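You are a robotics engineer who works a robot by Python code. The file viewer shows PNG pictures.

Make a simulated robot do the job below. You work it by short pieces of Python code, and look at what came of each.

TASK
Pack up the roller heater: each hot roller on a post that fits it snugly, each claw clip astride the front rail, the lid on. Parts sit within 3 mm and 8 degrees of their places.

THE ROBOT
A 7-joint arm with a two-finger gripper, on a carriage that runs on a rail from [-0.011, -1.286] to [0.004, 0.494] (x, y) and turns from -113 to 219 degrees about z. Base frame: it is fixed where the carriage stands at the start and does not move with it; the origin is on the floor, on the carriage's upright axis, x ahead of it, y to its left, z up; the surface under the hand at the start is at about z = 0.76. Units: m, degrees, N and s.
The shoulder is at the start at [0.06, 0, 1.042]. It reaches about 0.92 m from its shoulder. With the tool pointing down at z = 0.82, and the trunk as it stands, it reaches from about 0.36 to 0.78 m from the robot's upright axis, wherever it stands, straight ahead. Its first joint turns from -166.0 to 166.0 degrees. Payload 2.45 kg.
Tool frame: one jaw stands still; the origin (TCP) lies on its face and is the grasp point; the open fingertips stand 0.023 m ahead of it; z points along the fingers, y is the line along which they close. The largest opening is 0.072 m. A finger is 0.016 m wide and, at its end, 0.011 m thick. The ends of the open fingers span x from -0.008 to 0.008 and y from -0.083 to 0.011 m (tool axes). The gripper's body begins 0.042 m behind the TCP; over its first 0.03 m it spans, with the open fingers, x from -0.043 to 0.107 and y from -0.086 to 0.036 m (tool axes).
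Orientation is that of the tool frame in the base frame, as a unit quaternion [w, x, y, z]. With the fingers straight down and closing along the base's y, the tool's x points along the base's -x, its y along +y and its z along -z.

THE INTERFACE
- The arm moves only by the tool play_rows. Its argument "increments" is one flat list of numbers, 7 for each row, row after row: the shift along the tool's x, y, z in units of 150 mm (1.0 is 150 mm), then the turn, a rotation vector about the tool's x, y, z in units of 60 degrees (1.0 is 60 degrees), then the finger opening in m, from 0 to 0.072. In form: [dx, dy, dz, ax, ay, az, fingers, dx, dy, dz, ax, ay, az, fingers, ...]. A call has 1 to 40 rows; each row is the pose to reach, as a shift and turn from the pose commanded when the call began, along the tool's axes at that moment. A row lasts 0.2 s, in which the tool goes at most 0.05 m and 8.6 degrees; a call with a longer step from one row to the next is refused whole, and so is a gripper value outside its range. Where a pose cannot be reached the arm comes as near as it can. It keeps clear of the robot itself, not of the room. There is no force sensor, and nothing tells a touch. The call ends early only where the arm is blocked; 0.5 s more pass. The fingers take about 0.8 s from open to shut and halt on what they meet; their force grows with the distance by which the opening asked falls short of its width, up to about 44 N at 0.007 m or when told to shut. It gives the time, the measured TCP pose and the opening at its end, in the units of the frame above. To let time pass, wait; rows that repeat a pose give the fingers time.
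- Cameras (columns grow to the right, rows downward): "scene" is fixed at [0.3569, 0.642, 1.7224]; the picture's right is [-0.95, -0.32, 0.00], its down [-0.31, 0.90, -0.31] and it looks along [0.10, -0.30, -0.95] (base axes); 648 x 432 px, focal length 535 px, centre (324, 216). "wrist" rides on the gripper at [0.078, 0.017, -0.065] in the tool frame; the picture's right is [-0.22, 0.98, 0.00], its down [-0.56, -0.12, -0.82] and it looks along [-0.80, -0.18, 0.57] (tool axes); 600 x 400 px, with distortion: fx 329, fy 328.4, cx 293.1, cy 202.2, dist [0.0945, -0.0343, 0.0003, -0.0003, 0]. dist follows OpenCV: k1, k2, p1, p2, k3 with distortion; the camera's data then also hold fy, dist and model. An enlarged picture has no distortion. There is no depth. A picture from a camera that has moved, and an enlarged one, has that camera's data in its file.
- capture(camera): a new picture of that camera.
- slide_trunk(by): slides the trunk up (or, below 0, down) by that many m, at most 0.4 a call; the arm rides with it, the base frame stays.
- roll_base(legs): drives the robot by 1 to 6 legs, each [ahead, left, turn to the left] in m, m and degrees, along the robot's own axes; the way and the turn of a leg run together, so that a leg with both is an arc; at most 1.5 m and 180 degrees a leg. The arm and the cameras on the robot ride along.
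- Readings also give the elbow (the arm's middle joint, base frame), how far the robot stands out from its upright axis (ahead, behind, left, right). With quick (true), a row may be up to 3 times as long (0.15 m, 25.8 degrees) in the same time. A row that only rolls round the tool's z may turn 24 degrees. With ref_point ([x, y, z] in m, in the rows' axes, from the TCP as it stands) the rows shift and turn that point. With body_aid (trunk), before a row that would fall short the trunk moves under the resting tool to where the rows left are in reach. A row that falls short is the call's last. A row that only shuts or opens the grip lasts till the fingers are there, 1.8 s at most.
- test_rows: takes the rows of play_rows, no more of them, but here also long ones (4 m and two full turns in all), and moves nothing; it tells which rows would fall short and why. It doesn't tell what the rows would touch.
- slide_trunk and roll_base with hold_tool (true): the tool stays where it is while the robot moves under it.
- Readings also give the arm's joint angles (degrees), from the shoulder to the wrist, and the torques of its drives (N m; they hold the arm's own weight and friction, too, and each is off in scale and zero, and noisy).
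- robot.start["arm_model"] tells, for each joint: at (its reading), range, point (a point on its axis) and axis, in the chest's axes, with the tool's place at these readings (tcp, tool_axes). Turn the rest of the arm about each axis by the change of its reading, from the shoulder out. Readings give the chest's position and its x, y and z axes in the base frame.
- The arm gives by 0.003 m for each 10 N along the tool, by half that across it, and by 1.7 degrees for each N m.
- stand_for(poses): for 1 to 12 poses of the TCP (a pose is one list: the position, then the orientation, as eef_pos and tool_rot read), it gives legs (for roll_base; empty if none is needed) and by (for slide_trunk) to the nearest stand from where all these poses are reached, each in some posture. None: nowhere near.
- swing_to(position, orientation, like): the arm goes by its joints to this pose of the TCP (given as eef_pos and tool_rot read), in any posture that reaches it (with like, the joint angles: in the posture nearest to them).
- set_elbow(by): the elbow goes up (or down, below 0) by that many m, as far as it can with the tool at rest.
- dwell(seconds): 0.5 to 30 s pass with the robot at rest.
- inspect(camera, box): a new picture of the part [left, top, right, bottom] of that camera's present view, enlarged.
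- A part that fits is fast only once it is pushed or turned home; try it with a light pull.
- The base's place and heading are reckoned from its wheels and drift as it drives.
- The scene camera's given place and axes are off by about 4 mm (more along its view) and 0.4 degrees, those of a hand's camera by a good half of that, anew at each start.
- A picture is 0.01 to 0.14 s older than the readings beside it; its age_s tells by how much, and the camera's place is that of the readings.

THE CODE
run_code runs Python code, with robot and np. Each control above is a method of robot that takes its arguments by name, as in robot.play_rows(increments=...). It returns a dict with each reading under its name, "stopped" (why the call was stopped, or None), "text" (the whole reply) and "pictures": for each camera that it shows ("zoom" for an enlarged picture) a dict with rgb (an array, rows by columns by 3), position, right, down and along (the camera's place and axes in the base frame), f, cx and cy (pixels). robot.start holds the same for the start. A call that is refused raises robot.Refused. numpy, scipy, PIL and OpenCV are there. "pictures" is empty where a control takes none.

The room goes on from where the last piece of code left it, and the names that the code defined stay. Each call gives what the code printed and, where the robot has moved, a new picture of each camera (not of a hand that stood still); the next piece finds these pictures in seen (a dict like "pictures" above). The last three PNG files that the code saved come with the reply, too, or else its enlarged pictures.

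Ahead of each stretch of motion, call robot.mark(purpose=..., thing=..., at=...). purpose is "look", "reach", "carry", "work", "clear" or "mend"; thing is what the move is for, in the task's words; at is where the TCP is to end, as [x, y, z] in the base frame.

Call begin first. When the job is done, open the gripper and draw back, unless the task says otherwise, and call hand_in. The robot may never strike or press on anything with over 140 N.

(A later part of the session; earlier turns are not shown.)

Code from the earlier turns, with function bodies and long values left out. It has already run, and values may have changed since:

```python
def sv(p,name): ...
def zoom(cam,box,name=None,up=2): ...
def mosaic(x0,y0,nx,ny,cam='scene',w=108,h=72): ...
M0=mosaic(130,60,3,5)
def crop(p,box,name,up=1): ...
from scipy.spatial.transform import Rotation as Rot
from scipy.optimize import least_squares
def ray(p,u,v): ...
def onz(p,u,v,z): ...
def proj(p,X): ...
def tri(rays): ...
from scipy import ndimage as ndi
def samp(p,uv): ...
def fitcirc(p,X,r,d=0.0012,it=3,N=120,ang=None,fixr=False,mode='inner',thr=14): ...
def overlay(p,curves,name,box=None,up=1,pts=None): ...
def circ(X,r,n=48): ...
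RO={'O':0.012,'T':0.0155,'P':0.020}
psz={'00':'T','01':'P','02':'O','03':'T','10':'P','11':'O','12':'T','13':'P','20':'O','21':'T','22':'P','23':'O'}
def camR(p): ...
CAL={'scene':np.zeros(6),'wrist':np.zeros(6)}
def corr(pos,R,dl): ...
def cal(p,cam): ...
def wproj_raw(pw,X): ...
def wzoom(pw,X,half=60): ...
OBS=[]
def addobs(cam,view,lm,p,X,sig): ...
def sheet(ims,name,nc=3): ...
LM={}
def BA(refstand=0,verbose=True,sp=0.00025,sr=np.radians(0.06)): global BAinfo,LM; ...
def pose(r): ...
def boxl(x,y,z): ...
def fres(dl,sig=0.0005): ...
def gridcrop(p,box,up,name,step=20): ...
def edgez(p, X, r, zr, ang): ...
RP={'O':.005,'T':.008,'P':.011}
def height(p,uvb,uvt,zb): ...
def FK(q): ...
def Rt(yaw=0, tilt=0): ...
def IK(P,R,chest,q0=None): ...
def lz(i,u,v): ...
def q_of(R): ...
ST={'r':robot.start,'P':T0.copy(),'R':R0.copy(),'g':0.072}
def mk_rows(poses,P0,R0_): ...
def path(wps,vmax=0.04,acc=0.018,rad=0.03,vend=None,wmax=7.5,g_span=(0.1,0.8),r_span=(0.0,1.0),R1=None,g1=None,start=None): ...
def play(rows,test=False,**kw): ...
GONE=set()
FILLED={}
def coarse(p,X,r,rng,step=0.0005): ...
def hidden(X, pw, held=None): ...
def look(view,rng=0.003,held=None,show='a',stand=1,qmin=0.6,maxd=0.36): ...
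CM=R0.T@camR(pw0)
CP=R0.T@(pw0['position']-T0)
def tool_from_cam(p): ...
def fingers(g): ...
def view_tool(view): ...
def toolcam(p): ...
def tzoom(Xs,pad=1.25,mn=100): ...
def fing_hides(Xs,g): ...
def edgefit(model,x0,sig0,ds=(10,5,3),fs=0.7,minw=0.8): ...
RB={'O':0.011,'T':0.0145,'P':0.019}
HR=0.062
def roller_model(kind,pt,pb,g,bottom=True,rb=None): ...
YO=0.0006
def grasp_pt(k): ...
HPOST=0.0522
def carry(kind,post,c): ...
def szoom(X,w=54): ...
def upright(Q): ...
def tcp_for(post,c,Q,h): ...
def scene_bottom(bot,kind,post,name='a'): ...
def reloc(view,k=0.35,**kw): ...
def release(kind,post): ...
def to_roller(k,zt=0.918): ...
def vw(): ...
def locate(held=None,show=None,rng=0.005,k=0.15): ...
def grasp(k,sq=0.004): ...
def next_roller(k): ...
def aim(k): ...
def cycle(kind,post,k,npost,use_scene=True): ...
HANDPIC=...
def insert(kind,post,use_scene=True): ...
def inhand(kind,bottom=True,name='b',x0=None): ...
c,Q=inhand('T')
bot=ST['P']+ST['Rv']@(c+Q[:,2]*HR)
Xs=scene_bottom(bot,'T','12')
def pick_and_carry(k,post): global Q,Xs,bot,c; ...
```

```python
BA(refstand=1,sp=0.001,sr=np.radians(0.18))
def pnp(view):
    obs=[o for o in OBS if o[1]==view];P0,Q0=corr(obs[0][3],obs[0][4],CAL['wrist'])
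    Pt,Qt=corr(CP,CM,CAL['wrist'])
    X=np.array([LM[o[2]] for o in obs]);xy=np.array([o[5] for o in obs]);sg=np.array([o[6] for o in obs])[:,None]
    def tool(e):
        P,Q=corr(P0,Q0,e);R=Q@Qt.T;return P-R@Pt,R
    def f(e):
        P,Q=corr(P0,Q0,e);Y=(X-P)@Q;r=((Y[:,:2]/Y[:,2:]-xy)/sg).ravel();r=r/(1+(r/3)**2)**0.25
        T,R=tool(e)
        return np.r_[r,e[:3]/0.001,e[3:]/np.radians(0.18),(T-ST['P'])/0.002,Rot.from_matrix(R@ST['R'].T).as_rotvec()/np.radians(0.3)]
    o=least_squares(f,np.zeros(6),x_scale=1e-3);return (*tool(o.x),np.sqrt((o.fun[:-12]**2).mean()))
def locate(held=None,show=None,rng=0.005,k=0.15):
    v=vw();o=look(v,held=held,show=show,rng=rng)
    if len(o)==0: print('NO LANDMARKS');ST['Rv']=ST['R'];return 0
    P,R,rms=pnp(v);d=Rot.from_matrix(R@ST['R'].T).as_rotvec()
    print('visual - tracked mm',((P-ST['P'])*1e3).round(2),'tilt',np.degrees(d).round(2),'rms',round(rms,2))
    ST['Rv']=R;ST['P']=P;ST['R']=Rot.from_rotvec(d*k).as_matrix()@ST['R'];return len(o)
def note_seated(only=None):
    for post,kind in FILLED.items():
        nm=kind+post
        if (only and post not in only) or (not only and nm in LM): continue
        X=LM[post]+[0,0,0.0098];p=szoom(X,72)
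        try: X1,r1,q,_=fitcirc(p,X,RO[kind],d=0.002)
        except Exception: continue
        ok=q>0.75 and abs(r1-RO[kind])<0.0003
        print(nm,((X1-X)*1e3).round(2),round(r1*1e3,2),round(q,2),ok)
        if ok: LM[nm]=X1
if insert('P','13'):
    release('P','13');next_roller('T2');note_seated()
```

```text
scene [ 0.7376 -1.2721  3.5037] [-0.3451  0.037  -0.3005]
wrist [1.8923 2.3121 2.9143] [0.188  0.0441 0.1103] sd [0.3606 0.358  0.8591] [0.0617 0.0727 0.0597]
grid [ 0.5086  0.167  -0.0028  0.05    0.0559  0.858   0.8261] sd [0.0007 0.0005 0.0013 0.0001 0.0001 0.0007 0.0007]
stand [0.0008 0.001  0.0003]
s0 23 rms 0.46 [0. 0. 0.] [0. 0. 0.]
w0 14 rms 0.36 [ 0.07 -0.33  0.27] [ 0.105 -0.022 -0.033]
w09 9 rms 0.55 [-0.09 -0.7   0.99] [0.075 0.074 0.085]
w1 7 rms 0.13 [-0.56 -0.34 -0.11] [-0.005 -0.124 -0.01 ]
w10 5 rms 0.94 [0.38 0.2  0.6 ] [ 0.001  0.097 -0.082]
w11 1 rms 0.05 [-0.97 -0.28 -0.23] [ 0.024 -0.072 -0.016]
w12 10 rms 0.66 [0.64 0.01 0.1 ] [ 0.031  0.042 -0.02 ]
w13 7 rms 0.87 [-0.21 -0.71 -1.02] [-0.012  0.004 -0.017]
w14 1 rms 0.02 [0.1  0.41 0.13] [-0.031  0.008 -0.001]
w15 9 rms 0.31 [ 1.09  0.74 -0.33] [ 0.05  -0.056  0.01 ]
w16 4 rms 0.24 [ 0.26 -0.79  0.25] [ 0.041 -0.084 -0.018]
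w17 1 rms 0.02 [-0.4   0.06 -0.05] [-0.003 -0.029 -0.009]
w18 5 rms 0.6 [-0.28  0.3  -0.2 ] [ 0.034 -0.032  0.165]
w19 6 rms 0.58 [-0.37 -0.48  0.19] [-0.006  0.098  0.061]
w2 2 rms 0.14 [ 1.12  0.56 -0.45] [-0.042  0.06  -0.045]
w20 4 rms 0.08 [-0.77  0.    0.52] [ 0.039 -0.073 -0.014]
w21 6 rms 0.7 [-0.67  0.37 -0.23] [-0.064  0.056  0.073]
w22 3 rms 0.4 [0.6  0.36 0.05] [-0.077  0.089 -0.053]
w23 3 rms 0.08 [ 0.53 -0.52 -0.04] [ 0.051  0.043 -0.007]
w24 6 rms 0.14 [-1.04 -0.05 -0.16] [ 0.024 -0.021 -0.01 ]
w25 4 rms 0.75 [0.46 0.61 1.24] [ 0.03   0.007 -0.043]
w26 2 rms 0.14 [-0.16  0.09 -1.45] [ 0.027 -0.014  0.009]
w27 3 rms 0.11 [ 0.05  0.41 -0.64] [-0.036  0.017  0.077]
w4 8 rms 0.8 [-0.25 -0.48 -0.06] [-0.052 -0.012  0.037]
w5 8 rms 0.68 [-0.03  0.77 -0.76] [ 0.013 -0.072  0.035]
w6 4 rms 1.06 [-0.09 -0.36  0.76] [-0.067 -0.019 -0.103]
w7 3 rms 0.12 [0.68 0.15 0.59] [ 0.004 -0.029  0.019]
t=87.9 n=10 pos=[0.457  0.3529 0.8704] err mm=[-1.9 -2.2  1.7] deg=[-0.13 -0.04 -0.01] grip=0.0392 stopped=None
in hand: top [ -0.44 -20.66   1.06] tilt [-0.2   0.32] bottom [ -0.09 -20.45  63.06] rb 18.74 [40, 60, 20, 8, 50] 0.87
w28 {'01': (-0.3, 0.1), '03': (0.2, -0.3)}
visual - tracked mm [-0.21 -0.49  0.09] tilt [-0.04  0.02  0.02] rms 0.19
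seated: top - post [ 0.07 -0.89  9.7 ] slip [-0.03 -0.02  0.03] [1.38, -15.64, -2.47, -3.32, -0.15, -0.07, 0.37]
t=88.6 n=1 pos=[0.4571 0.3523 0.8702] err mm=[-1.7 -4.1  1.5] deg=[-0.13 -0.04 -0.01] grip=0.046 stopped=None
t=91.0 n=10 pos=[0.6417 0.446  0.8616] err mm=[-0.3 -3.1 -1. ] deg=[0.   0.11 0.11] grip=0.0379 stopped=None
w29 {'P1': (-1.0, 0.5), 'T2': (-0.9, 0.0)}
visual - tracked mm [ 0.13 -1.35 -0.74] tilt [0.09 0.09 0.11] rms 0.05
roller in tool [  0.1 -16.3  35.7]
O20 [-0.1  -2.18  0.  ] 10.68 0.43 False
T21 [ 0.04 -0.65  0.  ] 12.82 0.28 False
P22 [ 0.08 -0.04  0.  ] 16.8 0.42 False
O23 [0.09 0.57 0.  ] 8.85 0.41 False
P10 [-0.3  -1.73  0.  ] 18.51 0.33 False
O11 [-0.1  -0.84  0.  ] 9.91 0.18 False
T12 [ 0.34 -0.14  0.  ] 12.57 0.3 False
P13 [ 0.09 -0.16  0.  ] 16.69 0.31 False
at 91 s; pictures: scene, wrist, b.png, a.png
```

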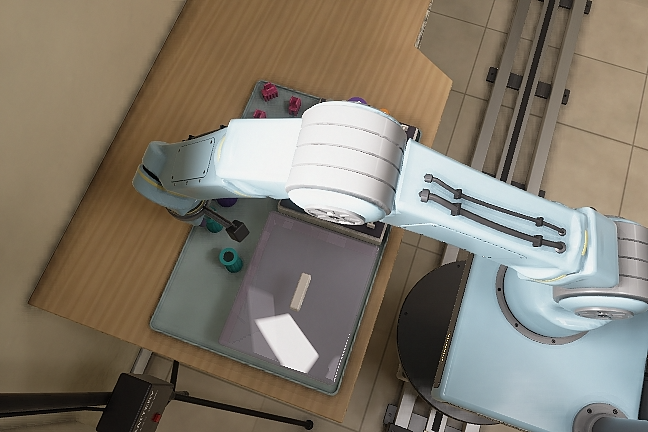

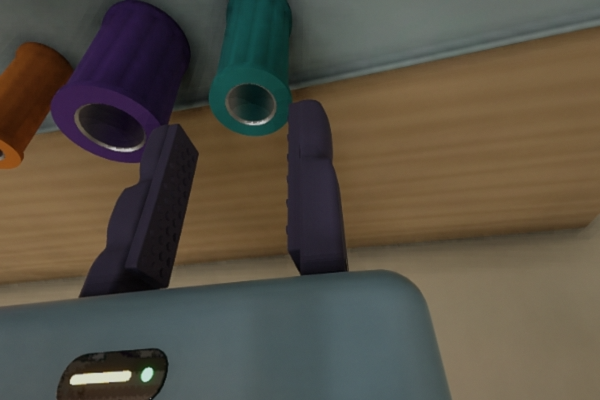

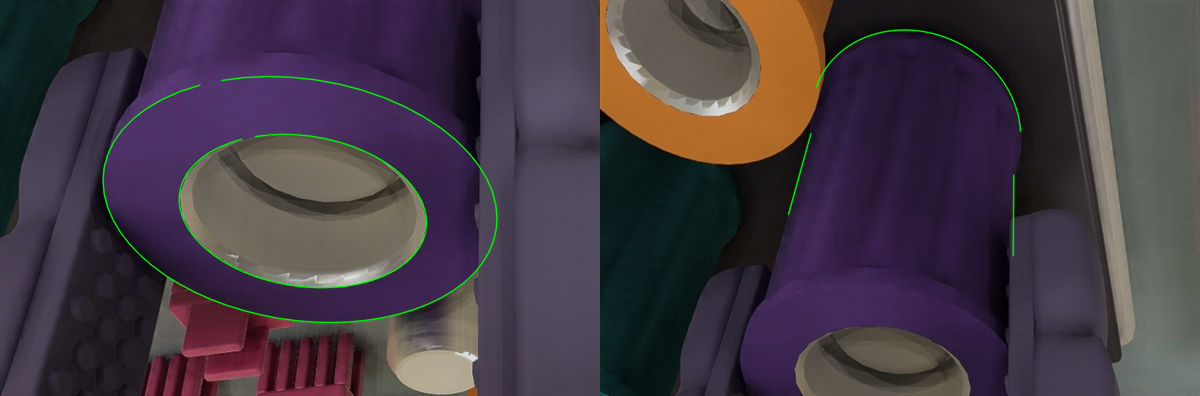

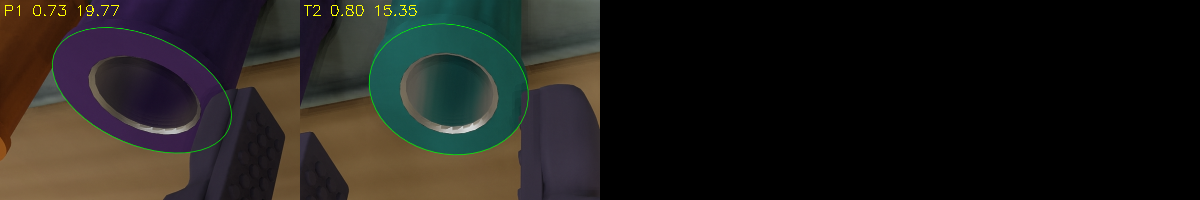

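```python
aim('T2');pick_and_carry('T2','00');note_seated()
```

```text
aim T2 [  0.1 -16.3  35.7] -> [ -0.1 -16.4  36. ] [52, 60] 0.96
t=92.8 n=6 pos=[0.6429 0.446  0.8294] err mm=[ 0.9 -1.9  2.8] deg=[0.   0.   0.11] grip=0.03 stopped=None
in hand: top [  1.27 -16.11   2.71] tilt [ 0.27 -0.2 ] bottom [  1.05 -16.4   64.71] rb 14.3 [38, 60] 0.94
t=95.9 n=13 pos=[0.5058 0.1828 0.9316] err mm=[-4.1 -0.3  0.9] deg=[-0.23 -0.23 -0.23] grip=0.03 stopped=None
in hand: top [  1.41 -16.03   2.58] tilt [ 0.25 -0.04] bottom [  1.37 -16.3   64.58] rb 14.26 [38, 60, 20, 13, 50] 0.95
w30 {'O1': (-0.0, 0.0)}
visual - tracked mm [-1.31  2.24  1.45] tilt [-0.09 -0.05 -0.12] rms 0.02
wrist: bottom - post mm [-1.39  1.96  9.61]
scene: bottom - post mm [-2.2   1.52  9.61] 0.9666666666666667
O20 [ 0.39 -0.87  0.  ] 12.0 0.98 True
T21 [-0.08  0.21  0.  ] 15.5 0.98 True
P22 [0.54 0.19 0.  ] 19.99 1.0 True
O23 [ 0.11 -0.76  0.  ] 12.01 0.98 True
P10 [-0.43 -0.14  0.  ] 19.96 0.93 True
O11 [-0.2   0.25  0.  ] 12.01 0.98 True
T12 [-0.13 -0.73  0.  ] 15.5 0.99 True
P13 [-0.19 -0.64  0.  ] 19.99 0.98 True
at 96 s; pictures: scene, wrist, b.png, a.png
```

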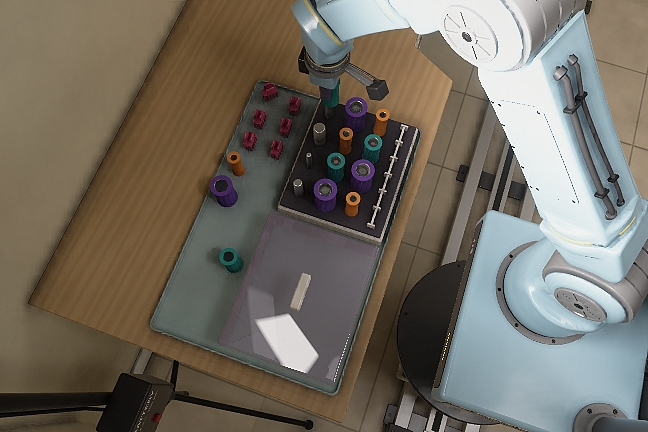

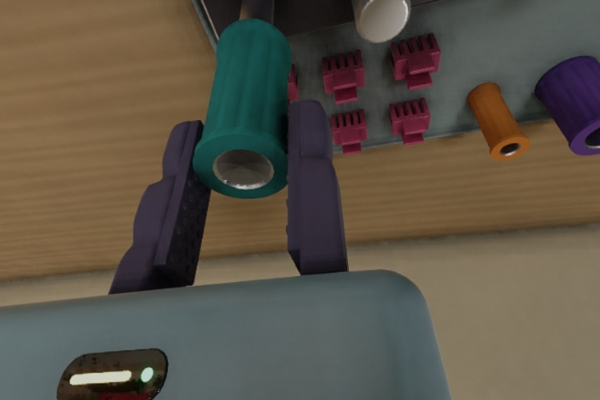

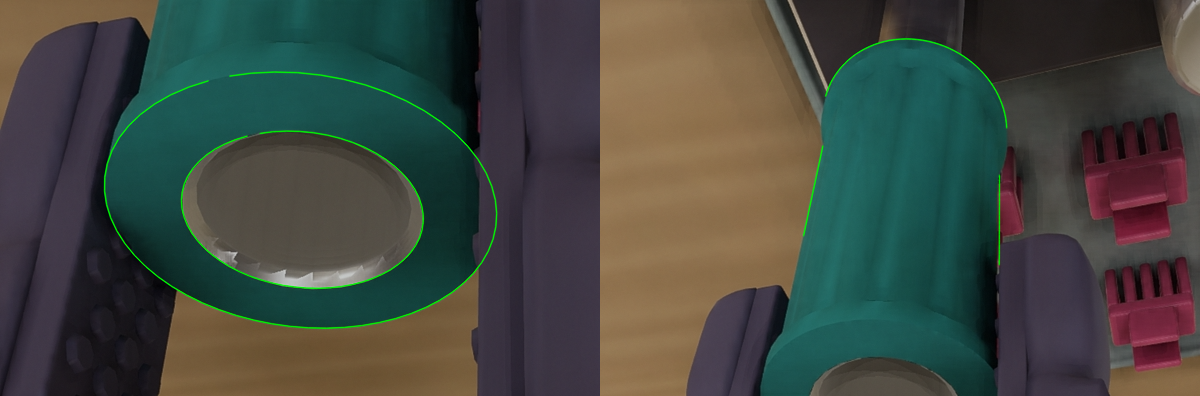

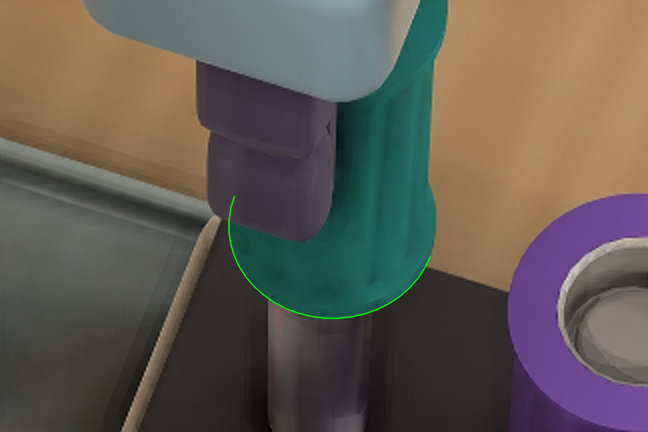

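```python
def box_edges(lo,hi,n):
    """sample points, tangents of a box's 12 edges; n samples per axis"""
    X=[];T=[]
    for a in range(3):
        b,c_=[i for i in range(3) if i!=a]
        if n[a]==0: continue
        t=(np.arange(n[a])+0.5)/n[a];t=0.08+0.84*t
        for vb in (lo[b],hi[b]):
            for vc in (lo[c_],hi[c_]):
                p=np.zeros((n[a],3));p[:,a]=lo[a]+t*(hi[a]-lo[a]);p[:,b]=vb;p[:,c_]=vc;X.append(p);T.append(np.tile(np.eye(3)[a],(n[a],1)))
    return np.vstack(X),np.vstack(T)
def hits(o,D,boxes,tmax=None):
    D=np.where(np.abs(D)<1e-12,1e-12,D);h=np.zeros(len(D),bool)
    for lo,hi in boxes:
        t0=(np.array(lo)-o)/D;t1=(np.array(hi)-o)/D
        a=np.minimum(t0,t1).max(1);b=np.maximum(t0,t1).min(1)
        h|=(a<b)&(b>0)&((a<tmax) if tmax is not None else True)
    return h
def silhouette(o,X,T,boxes,e=0.0005):
    D=X-o;N=np.cross(D,T);N/=np.linalg.norm(N,axis=1,keepdims=True)+1e-12
    a=hits(o,D+N*e,boxes);b=hits(o,D-N*e,boxes);a0=hits(o,D+N*2e-5,boxes);b0=hits(o,D-N*2e-5,boxes)
    a2=hits(o,D+N*e*2,boxes);b2=hits(o,D-N*e*2,boxes)
    return (a&~b&~b0&~b2)|(b&~a&~a0&~a2)
def clip_boxes(d):
    L,W,h1,h2,h3,Lw,Wo,t,lu,lv=d     # local x across, y along
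    B=[((-W/2,-L/2,h1),(W/2,L/2,h2))];n=[(5,8,2)]
    for s in (-1,1):
        B.append(((min(s*Wo,s*(Wo-t)),-Lw/2,h2),(max(s*Wo,s*(Wo-t)),Lw/2,h3)));n.append((1,6,5))
        for i in range(5):
            y=(i-2)*(L-lu)/4
            B.append(((min(s*W/2,s*(W/2-lv)),y-lu/2,0),(max(s*W/2,s*(W/2-lv)),y+lu/2,h1)));n.append((2,1,5))
    return B,n
from functools import lru_cache
@lru_cache(64)
def clip_geo(d):
    B,n=clip_boxes(d);E=[box_edges(*b,k) for b,k in zip(B,n)]
    return B,np.vstack([e[0] for e in E]),np.vstack([e[1] for e in E])
def magenta(p):
    q=dict(p);im=np.asarray(p['rgb']).astype(np.float32);m=np.clip((im[...,0]-1.45*im[...,1])/(im.sum(2)+40)*900,-10,70)
    q['_f']=np.stack([m,m*0,m*0],-1);return q
def edgefit2(model,x0,sig0,ds=(10,5,3),fs=0.7,minw=0.8,xs=None):
    x0=np.array(x0,float);x=x0.copy() if xs is None else np.array(xs,float);sig0=np.array(sig0,float)
    for d in ds:
        data=[]
        for p,X,Tn,vis in model(x,True):
            uv=proj(p,X);t=proj(p,X+Tn*1e-4)-uv;t/=np.linalg.norm(t,axis=1,keepdims=True)+1e-12;n=np.stack([-t[:,1],t[:,0]],1)
            k=p['f']/np.median((X-p['position'])@p['along'])*1e-4     # px per 0.1 mm
            s=np.linspace(-d,d,41)*k
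            c,ok=samp(p,uv[:,None]+n[:,None]*s[None,:,None])
            st=s[1]-s[0];g=np.linalg.norm(ndi.gaussian_filter1d(c,max(0.8/st,0.7),axis=1,order=1,mode='nearest'),axis=2)/st
            gw=g*np.exp(-0.5*(s/(d*k*0.8))**2);j=np.clip(gw.argmax(1),1,39);i=np.arange(len(j))
            den=g[i,j-1]-2*g[i,j]+g[i,j+1];dj=np.clip(0.5*(g[i,j-1]-g[i,j+1])/np.where(np.abs(den)<1e-9,-1,den),-1,1)
            good=ok.all(1)&vis&(g[i,j]>minw)&(j>1)&(j<39)
            data.append((uv+n*(s[j]+dj*st)[:,None],n,good,k,int((vis&ok.all(1)).sum())))
        def f(z):
            r=[((proj(p,X[good])-q[good])*n[good]).sum(1)/k/fs for (p,X,Tn,vis),(q,n,good,k,_) in zip(model(z*sig0+x0,False),data)]
            r=np.concatenate(r);return np.r_[np.sign(r)*np.sqrt(np.log1p(r*r)),z]
        o=least_squares(f,(x-x0)/sig0);x=o.x*sig0+x0
    r=o.fun[:-len(x)];info=dict(n=[int(a[2].sum()) for a in data],inl=float((np.abs(r)<1.0).sum()/max(1,sum(a[4] for a in data))),sd=np.sqrt(np.diag(np.linalg.inv(o.jac.T@o.jac)))*sig0)
    return x,info
def Rz(a): return Rot.from_rotvec([0,0,a]).as_matrix()
def clip_item(p,d,pos,R,wv,extra=None):
    B,X,T=clip_geo(tuple(d));Xw=pos+X@R.T
    vis=None
    if wv:
        vis=silhouette(R.T@(p['position']-pos),X,T,B)
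        if extra: vis&=extra(Xw)
    return (p,Xw,T@R.T,vis)
ZT=LM['O1'][2]-HR
MS=cal(M0,'scene');MSm=magenta(MS)
# first guesses from the middle of the wings' tops
cl_px={'C1':(833,160),'C2':(987,245),'C3':(772,324),'C4':(934,375),'C5':(712,457),'C6':(878,509)}
CL={k:np.r_[onz(MS,*uv,ZT+0.038)[:2],np.radians(-45 if k=='C1' else 0)] for k,uv in cl_px.items()}
print(CL,ZT)
d0=np.array([.028,.016,.019,.024,.038,.016,.0075,.0025,.003,.005])
ks=sorted(CL)
def mall(x,wv): return [clip_item(MSm,x[:10],np.r_[x[10+3*i:12+3*i],ZT],Rz(x[12+3*i]),wv) for i in range(6)]
x=np.r_[d0,np.ravel([CL[k] for k in ks])]
def show_items(items,name,box,up):
    overlay(items[0][0],[],name,box,up,pts=np.vstack([it[1][it[3]] for it in items]))
show_items(mall(x,True),'a',(660,110,1060,620),2.5)
```

```text
{'C1': array([ 0.6413,  0.1446, -0.7854]), 'C2': array([0.5833, 0.1574, 0.    ]), 'C3': array([0.6383, 0.2068, 0.    ]), 'C4': array([0.5831, 0.2067, 0.    ]), 'C5': array([0.639 , 0.2568, 0.    ]), 'C6': array([0.5833, 0.2564, 0.    ])} 0.7641025812169
at 96 s; pictures: a.png
```

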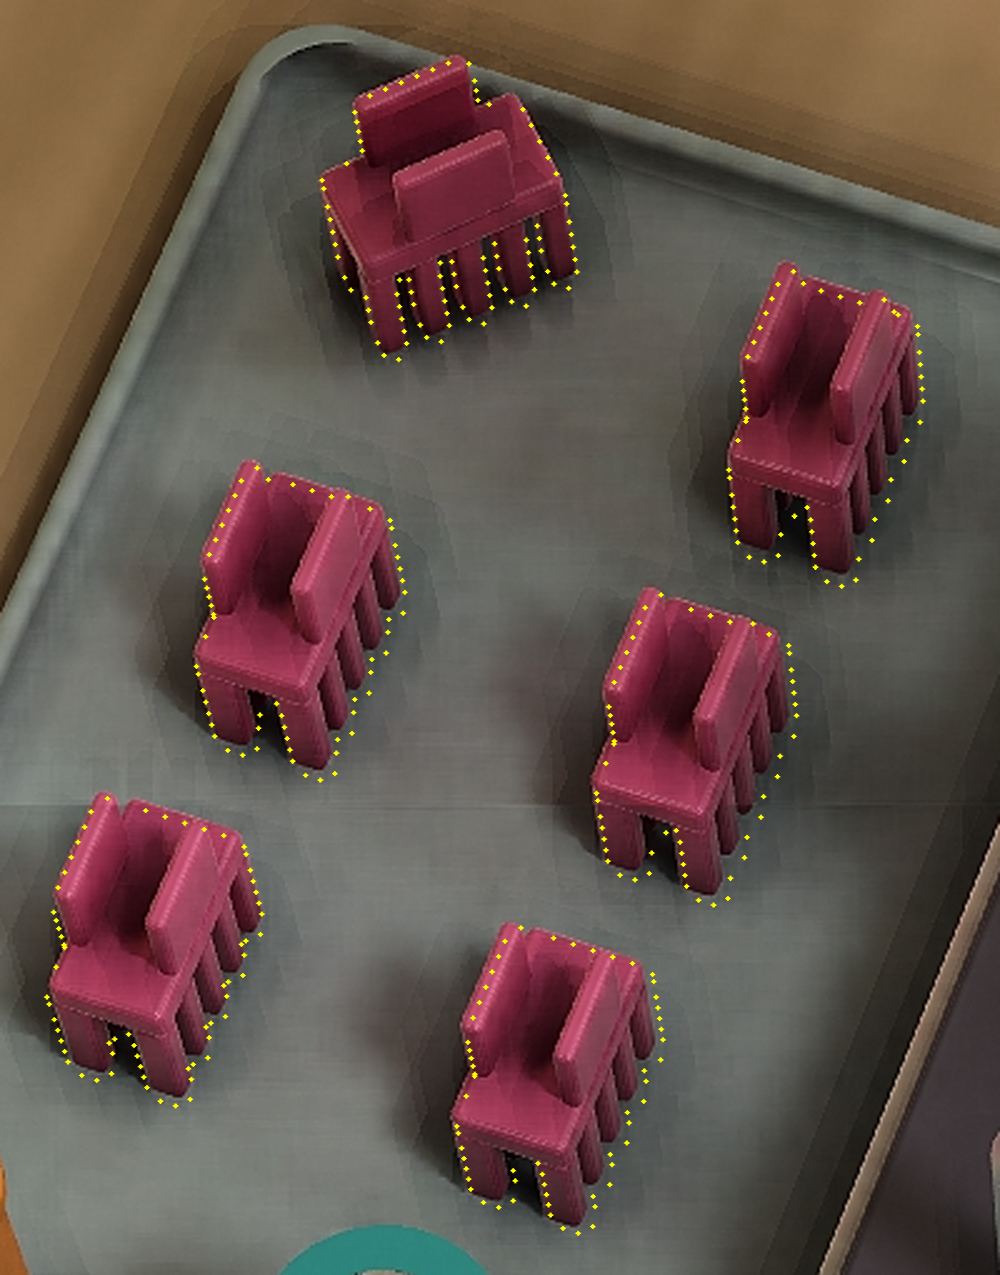

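```python
def box_edges(lo,hi,n):
    X=[];T=[];Nn=[];I=np.eye(3)
    for a in range(3):
        b,c_=[i for i in range(3) if i!=a]
        if n[a]==0: continue
        t=(np.arange(n[a])+0.5)/n[a];m=min(0.0009/(hi[a]-lo[a]),0.4);t=m+(1-2*m)*t
        for sb,vb in ((-1,lo[b]),(1,hi[b])):
            for sc,vc in ((-1,lo[c_]),(1,hi[c_])):
                p=np.zeros((n[a],3));p[:,a]=lo[a]+t*(hi[a]-lo[a]);p[:,b]=vb;p[:,c_]=vc;X.append(p);T.append(np.tile(I[a],(n[a],1)));Nn.append(np.tile(sb*I[b]+sc*I[c_],(n[a],1)))
    return np.vstack(X),np.vstack(T),np.vstack(Nn)
def geo_of(B,n):
    E=[box_edges(*b,k) for b,k in zip(B,n)]
    return (B,*[np.vstack([e[i] for e in E]) for i in range(3)])
@lru_cache(64)
def clip_geo(d): return geo_of(*clip_boxes(d))
def geo_item(p,geo,pos,R,wv,extra=None,rho=0.0007):
    B,X,T,Nn=geo;o=R.T@(p['position']-pos)
    N=np.cross(X-o,T);N/=np.linalg.norm(N,axis=1,keepdims=True)+1e-12;N*=np.sign((N*Nn).sum(1))[:,None]
    Xw=pos+(X-rho*Nn+rho*N)@R.T;vis=None
    if wv:
        vis=silhouette(o,X,T,B)
        if extra: vis&=extra(Xw)
    return (p,Xw,T@R.T,vis)
def clip_item(p,d,pos,R,wv,extra=None): return geo_item(p,clip_geo(tuple(d)),pos,R,wv,extra)
sig=np.r_[[.001]*10,[.002,.002,.1]*6]
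x,info=edgefit2(mall,x,sig,ds=(20,12,8,5,4),fs=1.0)
print(x[:10]*1e3,info['n'],info['inl']);print(x[10:].reshape(6,3))
# with the wrist view
def wcam(p,P,R):
    Pt,Qt=corr(CP,CM,CAL['wrist']);q=dict(p);Q=R@Qt;q.update(position=P+R@Pt,right=Q[:,0],down=Q[:,1],along=Q[:,2]);return q
def wz(Xs,pad=1.2,mn=100): return tzoom((np.asarray(Xs)-ST['P'])@ST['Rv'],pad,mn)
def cbox(k,xx=None):
    c_=CL[k];return np.array([[c_[0]+a,c_[1]+b,ZT+z] for a in(-.015,.015) for b in(-.016,.016) for z in(0,.04)])
for i,k in enumerate(ks): CL[k]=x[10+3*i:13+3*i].copy()
wk=['C3','C4','C5','C6'];WPc={k:magenta(wz(cbox(k))) for k in wk}
def mall2(x,wv):
    P=ST['P']+x[28:31];R=Rot.from_rotvec(x[31:34]).as_matrix()@ST['Rv']
    return mall(x,wv)+[clip_item(wcam(WPc[k],P,R),x[:10],np.r_[x[10+3*ks.index(k):12+3*ks.index(k)],ZT],Rz(x[12+3*ks.index(k)]),wv) for k in wk]
x2,info=edgefit2(mall2,np.r_[x,np.zeros(6)],np.r_[sig,[.001]*3,[.003]*3],ds=(20,12,8,5,4),fs=1.0)
print(x2[:10]*1e3,info['n'],info['inl'],info['sd'][:10]*1e3);print(x2[10:28].reshape(6,3),x2[28:31]*1e3,np.degrees(x2[31:]))
it=mall2(x2,True)
show_items(it[:6],'a',(660,110,1060,620),2.5)
sheet([overlay(a[0],[],None,pts=a[1][a[3]]) for a in it[6:]],'b',2)
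```

```text
[28.3706 15.3476 16.5235 23.8731 37.9246 15.4929  7.5854  3.6138  3.6462  4.5126] [80, 55, 52, 54, 54, 54] 0.8455056179775281
[[ 0.6419  0.1438 -0.7492]
 [ 0.5843  0.1558 -0.006 ]
 [ 0.6393  0.2056 -0.0074]
 [ 0.5844  0.2057 -0.0037]
 [ 0.6394  0.2556 -0.0023]
 [ 0.5845  0.2556  0.0001]]
[28.5424 15.3474 16.142  23.6251 37.6373 15.7683  7.5905  2.5988  3.5971  4.4887] [79, 56, 55, 54, 55, 58, 83, 91, 74, 75] 0.8175487465181058 [0.0217 0.0299 0.1027 0.056  0.056  0.0323 0.0252 0.0688 0.0178 0.0317]
[[ 0.6419  0.1436 -0.7491]
 [ 0.5843  0.1558 -0.0043]
 [ 0.6394  0.2056 -0.0011]
 [ 0.5844  0.2057 -0.0002]
 [ 0.6395  0.2555 -0.0011]
 [ 0.5846  0.2556  0.0013]] [-0.6959  0.0899  0.3655] [-0.0888  0.0433 -0.1183]
at 96 s; pictures: a.png, b.png
```

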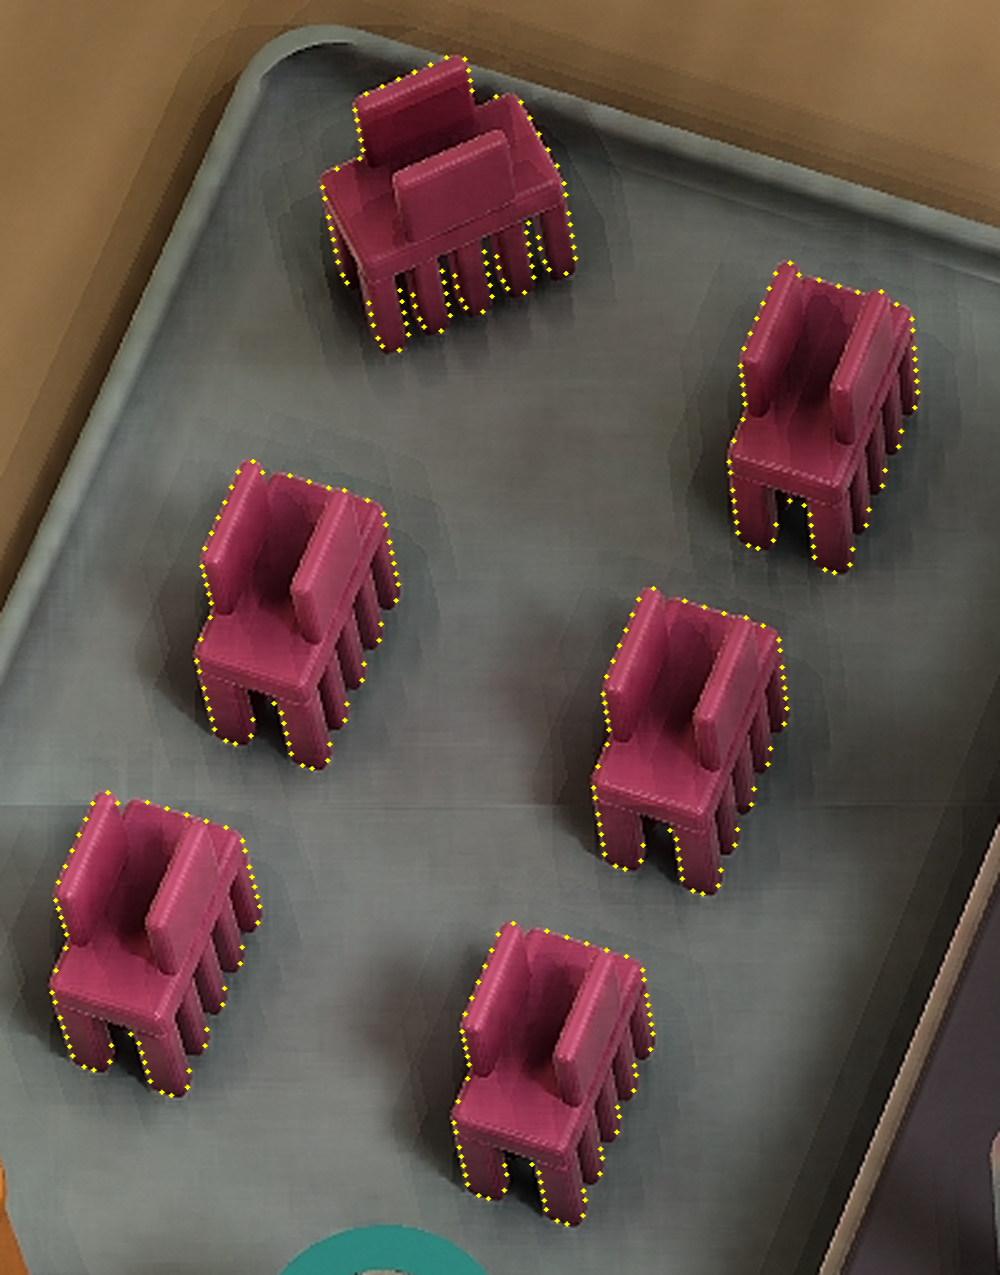

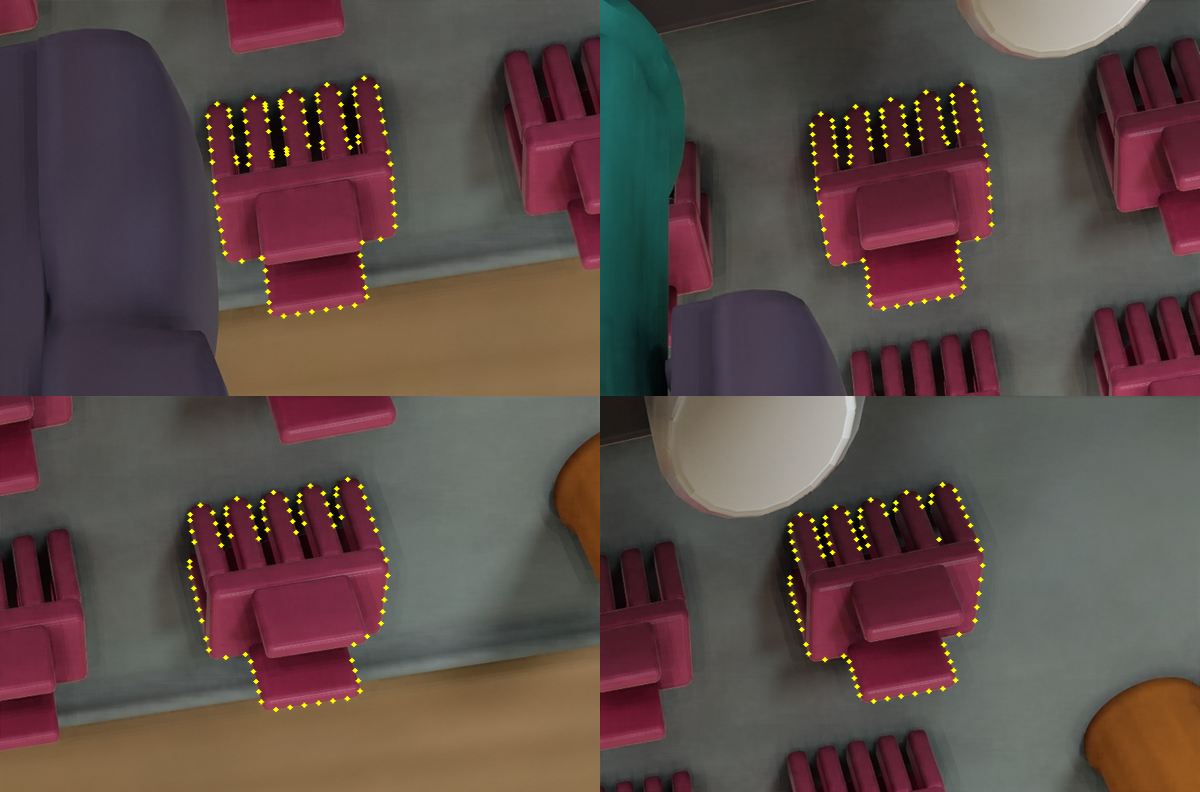

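```python
DC=x2[:10].copy();DC[2]=0.0187
for i,k in enumerate(ks): CL[k]=x2[10+3*i:13+3*i].copy()
ST['P']=ST['P']+x2[28:31];ST['Rv']=Rot.from_rotvec(x2[31:34]).as_matrix()@ST['Rv']
bot=ST['P']+ST['Rv']@(c+Q[:,2]*HR);print('wrist: bottom - post mm',((bot-LM['00'])*1e3).round(2))
Xs=scene_bottom(bot,'T','00',None)
def not_behind_hand(P,R,g,held):
    def fn(Xw):
        Xt=(Xw-P)@R;h=fing_hides(Xt,g)
        if held:
            o=corr(CP,CM,CAL['wrist'])[0];pts=o+np.linspace(0.1,1,150)[None,:,None]*(Xt-o)[:,None,:]
            h|=((np.hypot(pts[...,0],pts[...,1]+held+YO)<held+0.003)&(pts[...,2]>-0.003)&(pts[...,2]<0.067)).any(1)
        return ~h
    return fn
def not_behind_rollers(o):
    def fn(Xw):
        pts=o+np.linspace(0.05,1,150)[None,:,None]*(Xw-o)[:,None,:];h=np.zeros(len(Xw),bool)
        for k in psz:
            rr,zt=(RO[FILLED[k]],LM[k][2]+0.0098) if k in FILLED else (RP[psz[k]],LM[k][2])
            h|=((np.hypot(pts[...,0]-LM[k][0],pts[...,1]-LM[k][1])<rr+0.001)&(pts[...,2]<zt+0.001)&(pts[...,2]>0.805)).any(1)
        return ~h
    return fn
def clip_locate(held=None,name=None):
    pw=wcam({},ST['P'],ST['Rv']);pics={}
    f1=not_behind_hand(ST['P'],ST['Rv'],ST['g'],held);f2=not_behind_rollers(pw['position']);ex=lambda X:f1(X)&f2(X)
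    for k in CL:
        if k in GONE: continue
        uv,dep=wproj_raw(pw,cbox(k))
        if dep.min()<0.02 or uv[:,0].min()<0 or uv[:,0].max()>600 or uv[:,1].min()<-10 or uv[:,1].max()>275: continue
        if ex(cbox(k)).sum()<3: continue
        pics[k]=magenta(wz(cbox(k)))
    if not pics: print('no clips seen');return False
    def m(x,wv):
        P=ST['P']+x[:3];R=Rot.from_rotvec(x[3:]).as_matrix()@ST['Rv']
        return [clip_item(wcam(pics[k],P,R),DC,np.r_[CL[k][:2],ZT],Rz(CL[k][2]),wv,ex) for k in pics]
    x,info=edgefit2(m,np.zeros(6),[.0007]*3+[.0015]*3,ds=(20,12,8,5),fs=2.0)
    print('clips',list(pics),(x[:3]*1e3).round(2),np.degrees(x[3:]).round(2),info['n'],round(info['inl'],2))
    if name: sheet([overlay(a[0],[],None,pts=a[1][a[3]]) for a in m(x,True)],name,2)
    if info['inl']>0.6: ST['P']=ST['P']+x[:3];ST['Rv']=Rot.from_rotvec(x[3:]).as_matrix()@ST['Rv'];return True
    return False
_locate=locate
def locate(held=None,show=None,rng=0.005,k=0.15):
    n=_locate(held,show,rng,k)
    if n<3 and held: clip_locate(held)
    return n
cycle('T','00','P1','01');note_seated()
```

```text
wrist: bottom - post mm [-2.16  1.95 10.  ]
scene: bottom - post mm [-2.27  1.73 10.  ] 0.95
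t=98.1 n=10 pos=[0.5102 0.1814 0.8714] err mm=[ 0.5 -2.2  1.3] deg=[-0.1   0.01 -0.21] grip=0.03 stopped=None
in hand: top [  1.42 -16.03   2.57] tilt [0.43 0.01] bottom [  1.43 -16.5   64.57] rb 14.2 [37, 60, 11, 13, 29] 0.94
w31 {'01': (0.5, 1.1), 'O1': (0.5, 1.1)}
visual - tracked mm [ 1.52 -0.94 -0.09] tilt [-0.04  0.07 -0.21] rms 0.06
clips ['C3', 'C5', 'C6'] [-0.3   0.14 -0.02] [-0.03  0.05 -0.1 ] [71, 64, 20] 0.72
seated: top - post [ 0.79 -0.23  9.47] slip [ 0.  0. -0.] [0.78, -20.74, -2.18, -6.88, -0.17, -0.71, 0.39]
t=98.9 n=1 pos=[0.5108 0.1817 0.8715] err mm=[ 0.5 -3.   1.4] deg=[-0.1   0.01 -0.21] grip=0.0372 stopped=None
t=101.6 n=11 pos=[0.6427 0.3923 0.8626] err mm=[ 0.8 -3.3 -0. ] deg=[ 0.   -0.11 -0.34] grip=0.0473 stopped=None
w32 {'P1': (-0.1, -0.4)}
visual - tracked mm [ 1.19 -0.47  0.79] tilt [-0.04  0.   -0.29] rms 0.02
roller in tool [  1.1 -21.6  37.3]
aim P1 [  1.1 -21.6  37.3] -> [  1.  -21.7  37.5] [55, 60] 0.84
t=103.3 n=6 pos=[0.6422 0.3916 0.8263] err mm=[ 0.3 -2.8 -0.3] deg=[-0.11  0.   -0.34] grip=0.0392 stopped=None
in hand: top [  0.75 -20.76   0.57] tilt [-0.09 -0.3 ] bottom [  0.43 -20.67  62.57] rb 18.8 [40, 60] 0.83
t=106.0 n=11 pos=[0.5082 0.239  0.9279] err mm=[-1.3 -4.6 -0.7] deg=[ 0.   -0.11 -0.46] grip=0.0392 stopped=None
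in hand: top [  0.96 -20.6    0.37] tilt [-0.01 -0.04] bottom [  0.91 -20.59  62.37] rb 18.7 [41, 60, 20, 9, 50] 0.88
w33 {'O1': (-0.5, 0.3)}
visual - tracked mm [-1.38 -1.3  -1.18] tilt [-0.06  0.06 -0.3 ] rms 0.06
clips ['C5', 'C6'] [ 0.5   0.03 -0.72] [ 0.03  0.02 -0.04] [51, 86] 0.79
wrist: bottom - post mm [-1.24 -1.12  6.32]
scene: bottom - post mm [-1.26 -1.22  6.32] 0.8
T00 [-0.07  0.08  0.  ] 11.96 0.61 False
at 106 s; pictures: scene, wrist, b.png, a.png
```

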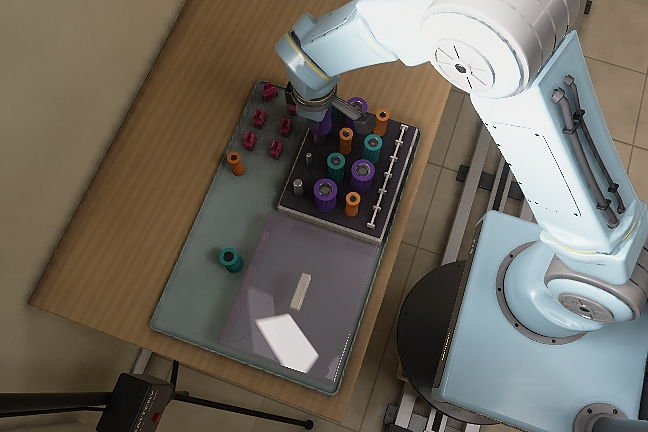

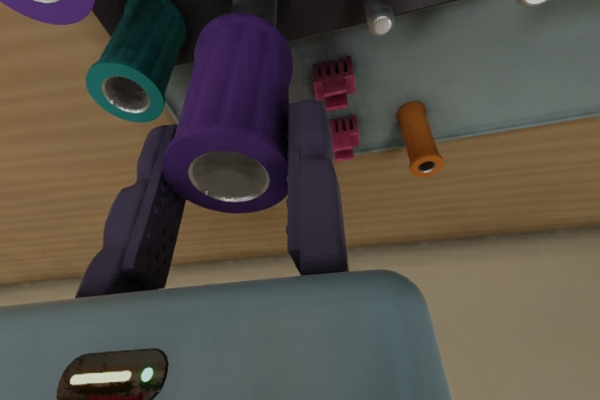

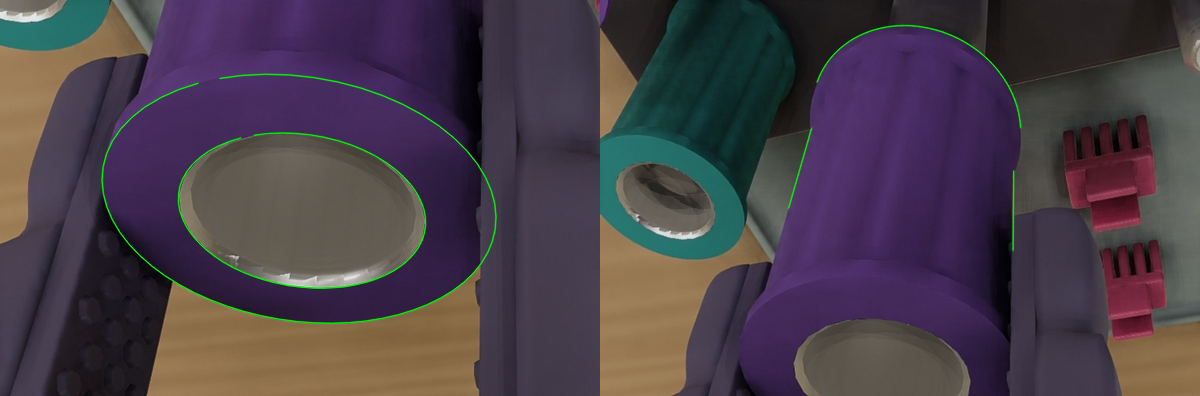

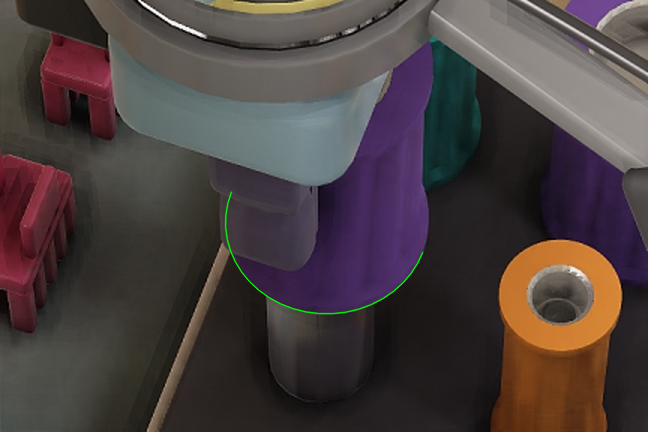

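```python
cycle('P','01','O1','02');note_seated()
```

```text
t=108.1 n=9 pos=[0.5087 0.2419 0.8681] err mm=[-0.8 -1.6  0.1] deg=[-0.11 -0.12 -0.53] grip=0.0392 stopped=None
in hand: top [  0.85 -20.68   0.47] tilt [ 0.13 -0.14] bottom [  0.7  -20.82  62.47] rb 18.69 [39, 60, 20, 9, 50] 0.9
w34 {'02': (-0.0, 0.0), 'O1': (1.0, 0.4)}
visual - tracked mm [ 1.59  0.17 -0.  ] tilt [-0.03  0.2  -0.5 ] rms 0.22
clips ['C5', 'C6'] [-0.19 -0.26 -0.19] [-0.   -0.01  0.01] [52, 47] 0.71
seated: top - post [ 1.09 -0.09  9.31] slip [-0.11 -0.08  0.11] [0.76, -20.43, -2.17, -6.82, -0.1, -0.7, 0.26]
t=108.8 n=1 pos=[0.5106 0.2436 0.8692] err mm=[ 0.4 -1.4  1.3] deg=[-0.11 -0.01  0.16] grip=0.0461 stopped=None
t=111.1 n=9 pos=[0.6408 0.3295 0.8623] err mm=[-0.9 -0.1 -0.3] deg=[-0.11 -0.11  0.11] grip=0.0313 stopped=None
w35 {'O1': (1.4, -0.1)}
visual - tracked mm [-0.13  2.13 -0.71] tilt [ 0.01  0.04 -0.04] rms 0.05
roller in tool [ -0.2 -16.2  35.8]
aim O1 [ -0.2 -16.2  35.8] -> [ -0.4 -16.3  36.1] [60, 60] 0.97
t=113.0 n=6 pos=[0.6412 0.3262 0.8273] err mm=[-0.5 -2.2  0.7] deg=[-0.11 -0.11  0.  ] grip=0.0233 stopped=None
in hand: top [  0.34 -12.6    1.84] tilt [-0.05 -0.2 ] bottom [  0.12 -12.55  63.84] rb 10.8 [37, 60] 0.98
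t=115.2 n=9 pos=[0.5076 0.2873 0.9289] err mm=[-1.7 -4.1 -1. ] deg=[-0.11 -0.11  0.  ] grip=0.0233 stopped=None
in hand: top [  0.41 -12.56   1.77] tilt [-0.09 -0.13] bottom [  0.27 -12.46  63.77] rb 10.75 [37, 60, 20, 12, 50] 0.93
w36 {}
NO LANDMARKS
clips ['C1', 'C2', 'C4'] [-0.7  -1.14 -0.46] [-0.09  0.06 -0.12] [45, 27, 14] 0.62
wrist: bottom - post mm [-0.72 -1.09  7.62]
scene: bottom - post mm [-0.26 -1.25  7.62] 0.9333333333333333
T00 [-0.91  0.56  0.  ] 13.61 0.32 False
P01 [-0.98  0.52  0.  ] 18.64 0.44 False
at 115 s; pictures: scene, wrist, b.png, a.png
```

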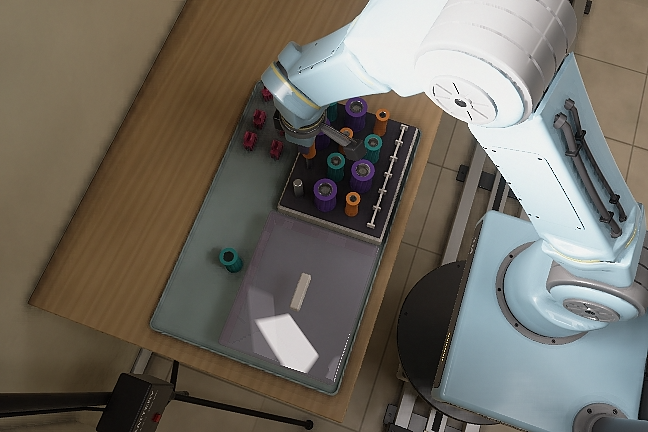

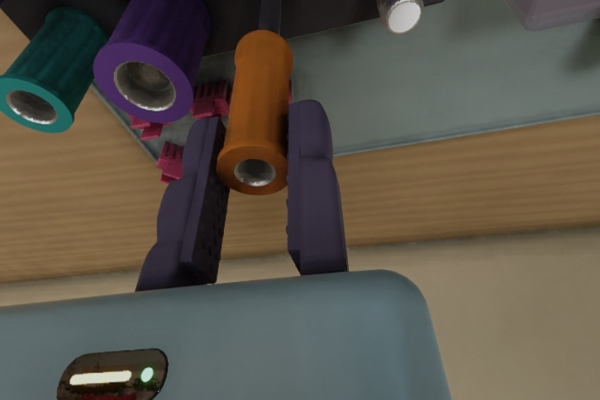

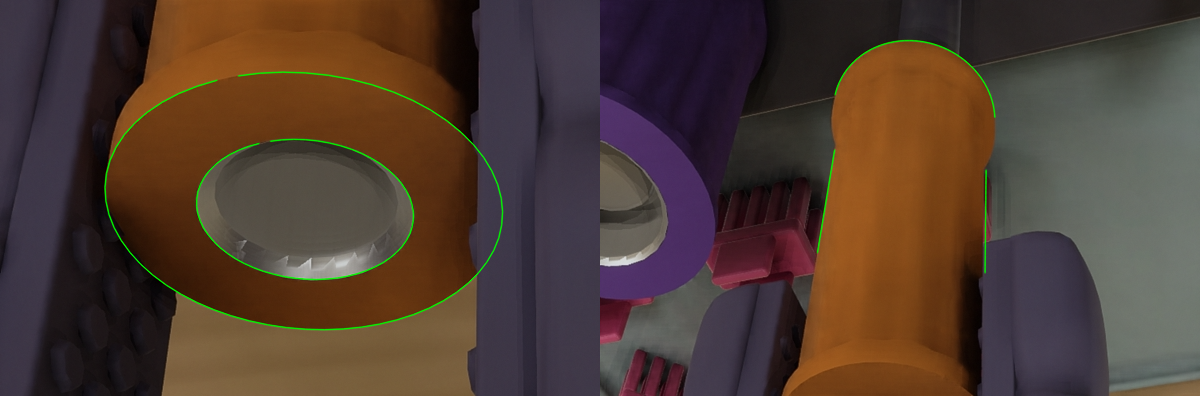

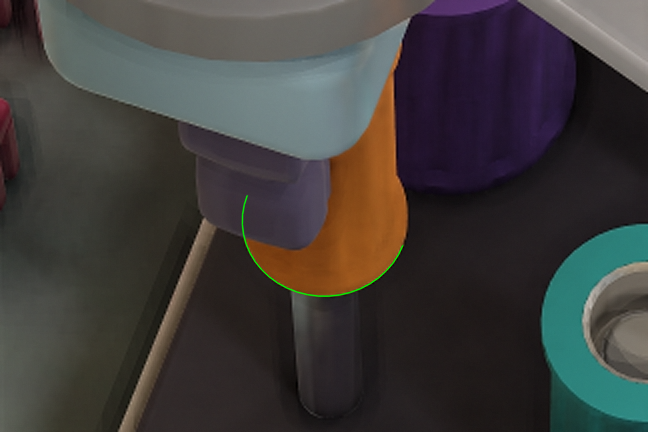

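```python
def note_wrist(post):
    kind=FILLED[post];X=LM[post]+[0,0,0.0098];p=wcam(wz(circ(X,RO[kind]),1.4),ST['P'],ST['Rv'])
    X1,r1,q,_=fitcirc(p,coarse(p,X,RO[kind],0.002),RO[kind],d=0.0012);print(kind+post,((X1-X)*1e3).round(2),round(r1*1e3,2),q)
    if q>0.6 and np.linalg.norm(X1-X)<0.0015: LM[kind+post]=X1
note_wrist('00');note_wrist('01')
def insert(kind,post,use_scene=True):
    off=((bot+Xs)/2 if use_scene else bot)-LM[post]
    assert np.linalg.norm(off[:2])<0.005 and 0.004<off[2]<0.014
    P=ST['P']-[off[0],off[1],0]
    rows=path([P-[0.0002,0,off[2]-0.004],P-[0.001,0,off[2]+HPOST+0.0002]],rad=0.003,vmax=0.013,acc=0.006,vend=[(0,0.014,0.0042),(-0.003,0,0.003)])
    r=play(rows);Pk=ST['P'].copy()
    c2,Q2=inhand(kind,x0=c)
    n=locate(held=RO[kind],k=0)
    top=(ST['P']+ST['Rv']@c2-LM[post])*1e3;print('seated: top - post',top.round(2),'slip',((c2-c)*1e3).round(2),r['joint torques'])
    ST['P']=(ST['P']+Pk)/2
    return r['stopped'] is None and abs(top[2]-9.8)<1.6 and np.linalg.norm(c2-c)<0.0015
cycle('O','02','T3','03')
```

```text
T00 [ 0.16 -0.7   0.  ] 15.5 0.8083333333333333
P01 [0.21 0.16 0.  ] 20.03 0.9583333333333334
t=117.6 n=10 pos=[0.5096 0.2896 0.8711] err mm=[ 1.6 -1.8  1.7] deg=[-0.11 -0.11  0.11] grip=0.0233 stopped=None
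in hand: top [  0.43 -12.56   1.76] tilt [ 0.01 -0.12] bottom [  0.3  -12.58  63.76] rb 10.67 [37, 60, 20, 12, 42] 0.98
w37 {'03': (-0.7, 0.6), 'P01': (0.1, -0.6)}
visual - tracked mm [1.41 0.25 0.86] tilt [ 0.12 -0.05 -0.12] rms 0.23
clips ['C1'] [-0.08 -0.12  0.02] [-0.01  0.   -0.01] [9] 0.64
seated: top - post [ 0.    0.21 10.46] slip [ 0.01 -0.   -0.01] [0.82, -18.27, -2.98, -4.05, -0.3, -0.22, 0.43]
t=118.2 n=1 pos=[0.5077 0.2921 0.8709] err mm=[-1.  -0.9  1.1] deg=[-0.11 -0.11  0.11] grip=0.03 stopped=None
t=120.7 n=10 pos=[0.5785 0.5038 0.8642] err mm=[-1.7 -3.3  1.6] deg=[-0.11 -0.11  0.  ] grip=0.0377 stopped=None
w38 {'T3': (1.8, -0.0)}
visual - tracked mm [ 0.01 -0.96  0.92] tilt [ 0.01  0.1  -0.11] rms 0.06
roller in tool [ -0.1 -16.6  37.4]
aim T3 [ -0.1 -16.6  37.4] -> [ -0.  -16.6  37.4] [53, 60] 0.94
t=122.4 n=6 pos=[0.5805 0.504  0.8277] err mm=[ 0.3 -1.9  1.1] deg=[-0.11 -0.11  0.  ] grip=0.03 stopped=None
in hand: top [  1.27 -16.05   1.17] tilt [ 0.59 -0.14] bottom [  1.12 -16.69  63.16] rb 14.3 [37, 60] 0.95
t=124.9 n=10 pos=[0.5099 0.3479 0.9292] err mm=[-0.4 -2.8  0. ] deg=[-0.11 -0.11  0.  ] grip=0.03 stopped=None
in hand: top [  1.38 -15.99   1.06] tilt [ 0.53 -0.01] bottom [  1.37 -16.56  63.06] rb 14.31 [39, 60, 20, 12, 50] 0.91
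w39 {}
NO LANDMARKS
clips ['C1', 'C2', 'C4', 'C6'] [ 0.49  0.46 -0.68] [-0.13  0.1  -0.25] [90, 34, 38, 22] 0.83
wrist: bottom - post mm [ 0.21 -0.19  7.46]
scene: bottom - post mm [ 0.09 -0.28  7.46] 0.75
at 125 s; pictures: scene, wrist, b.png, a.png
```

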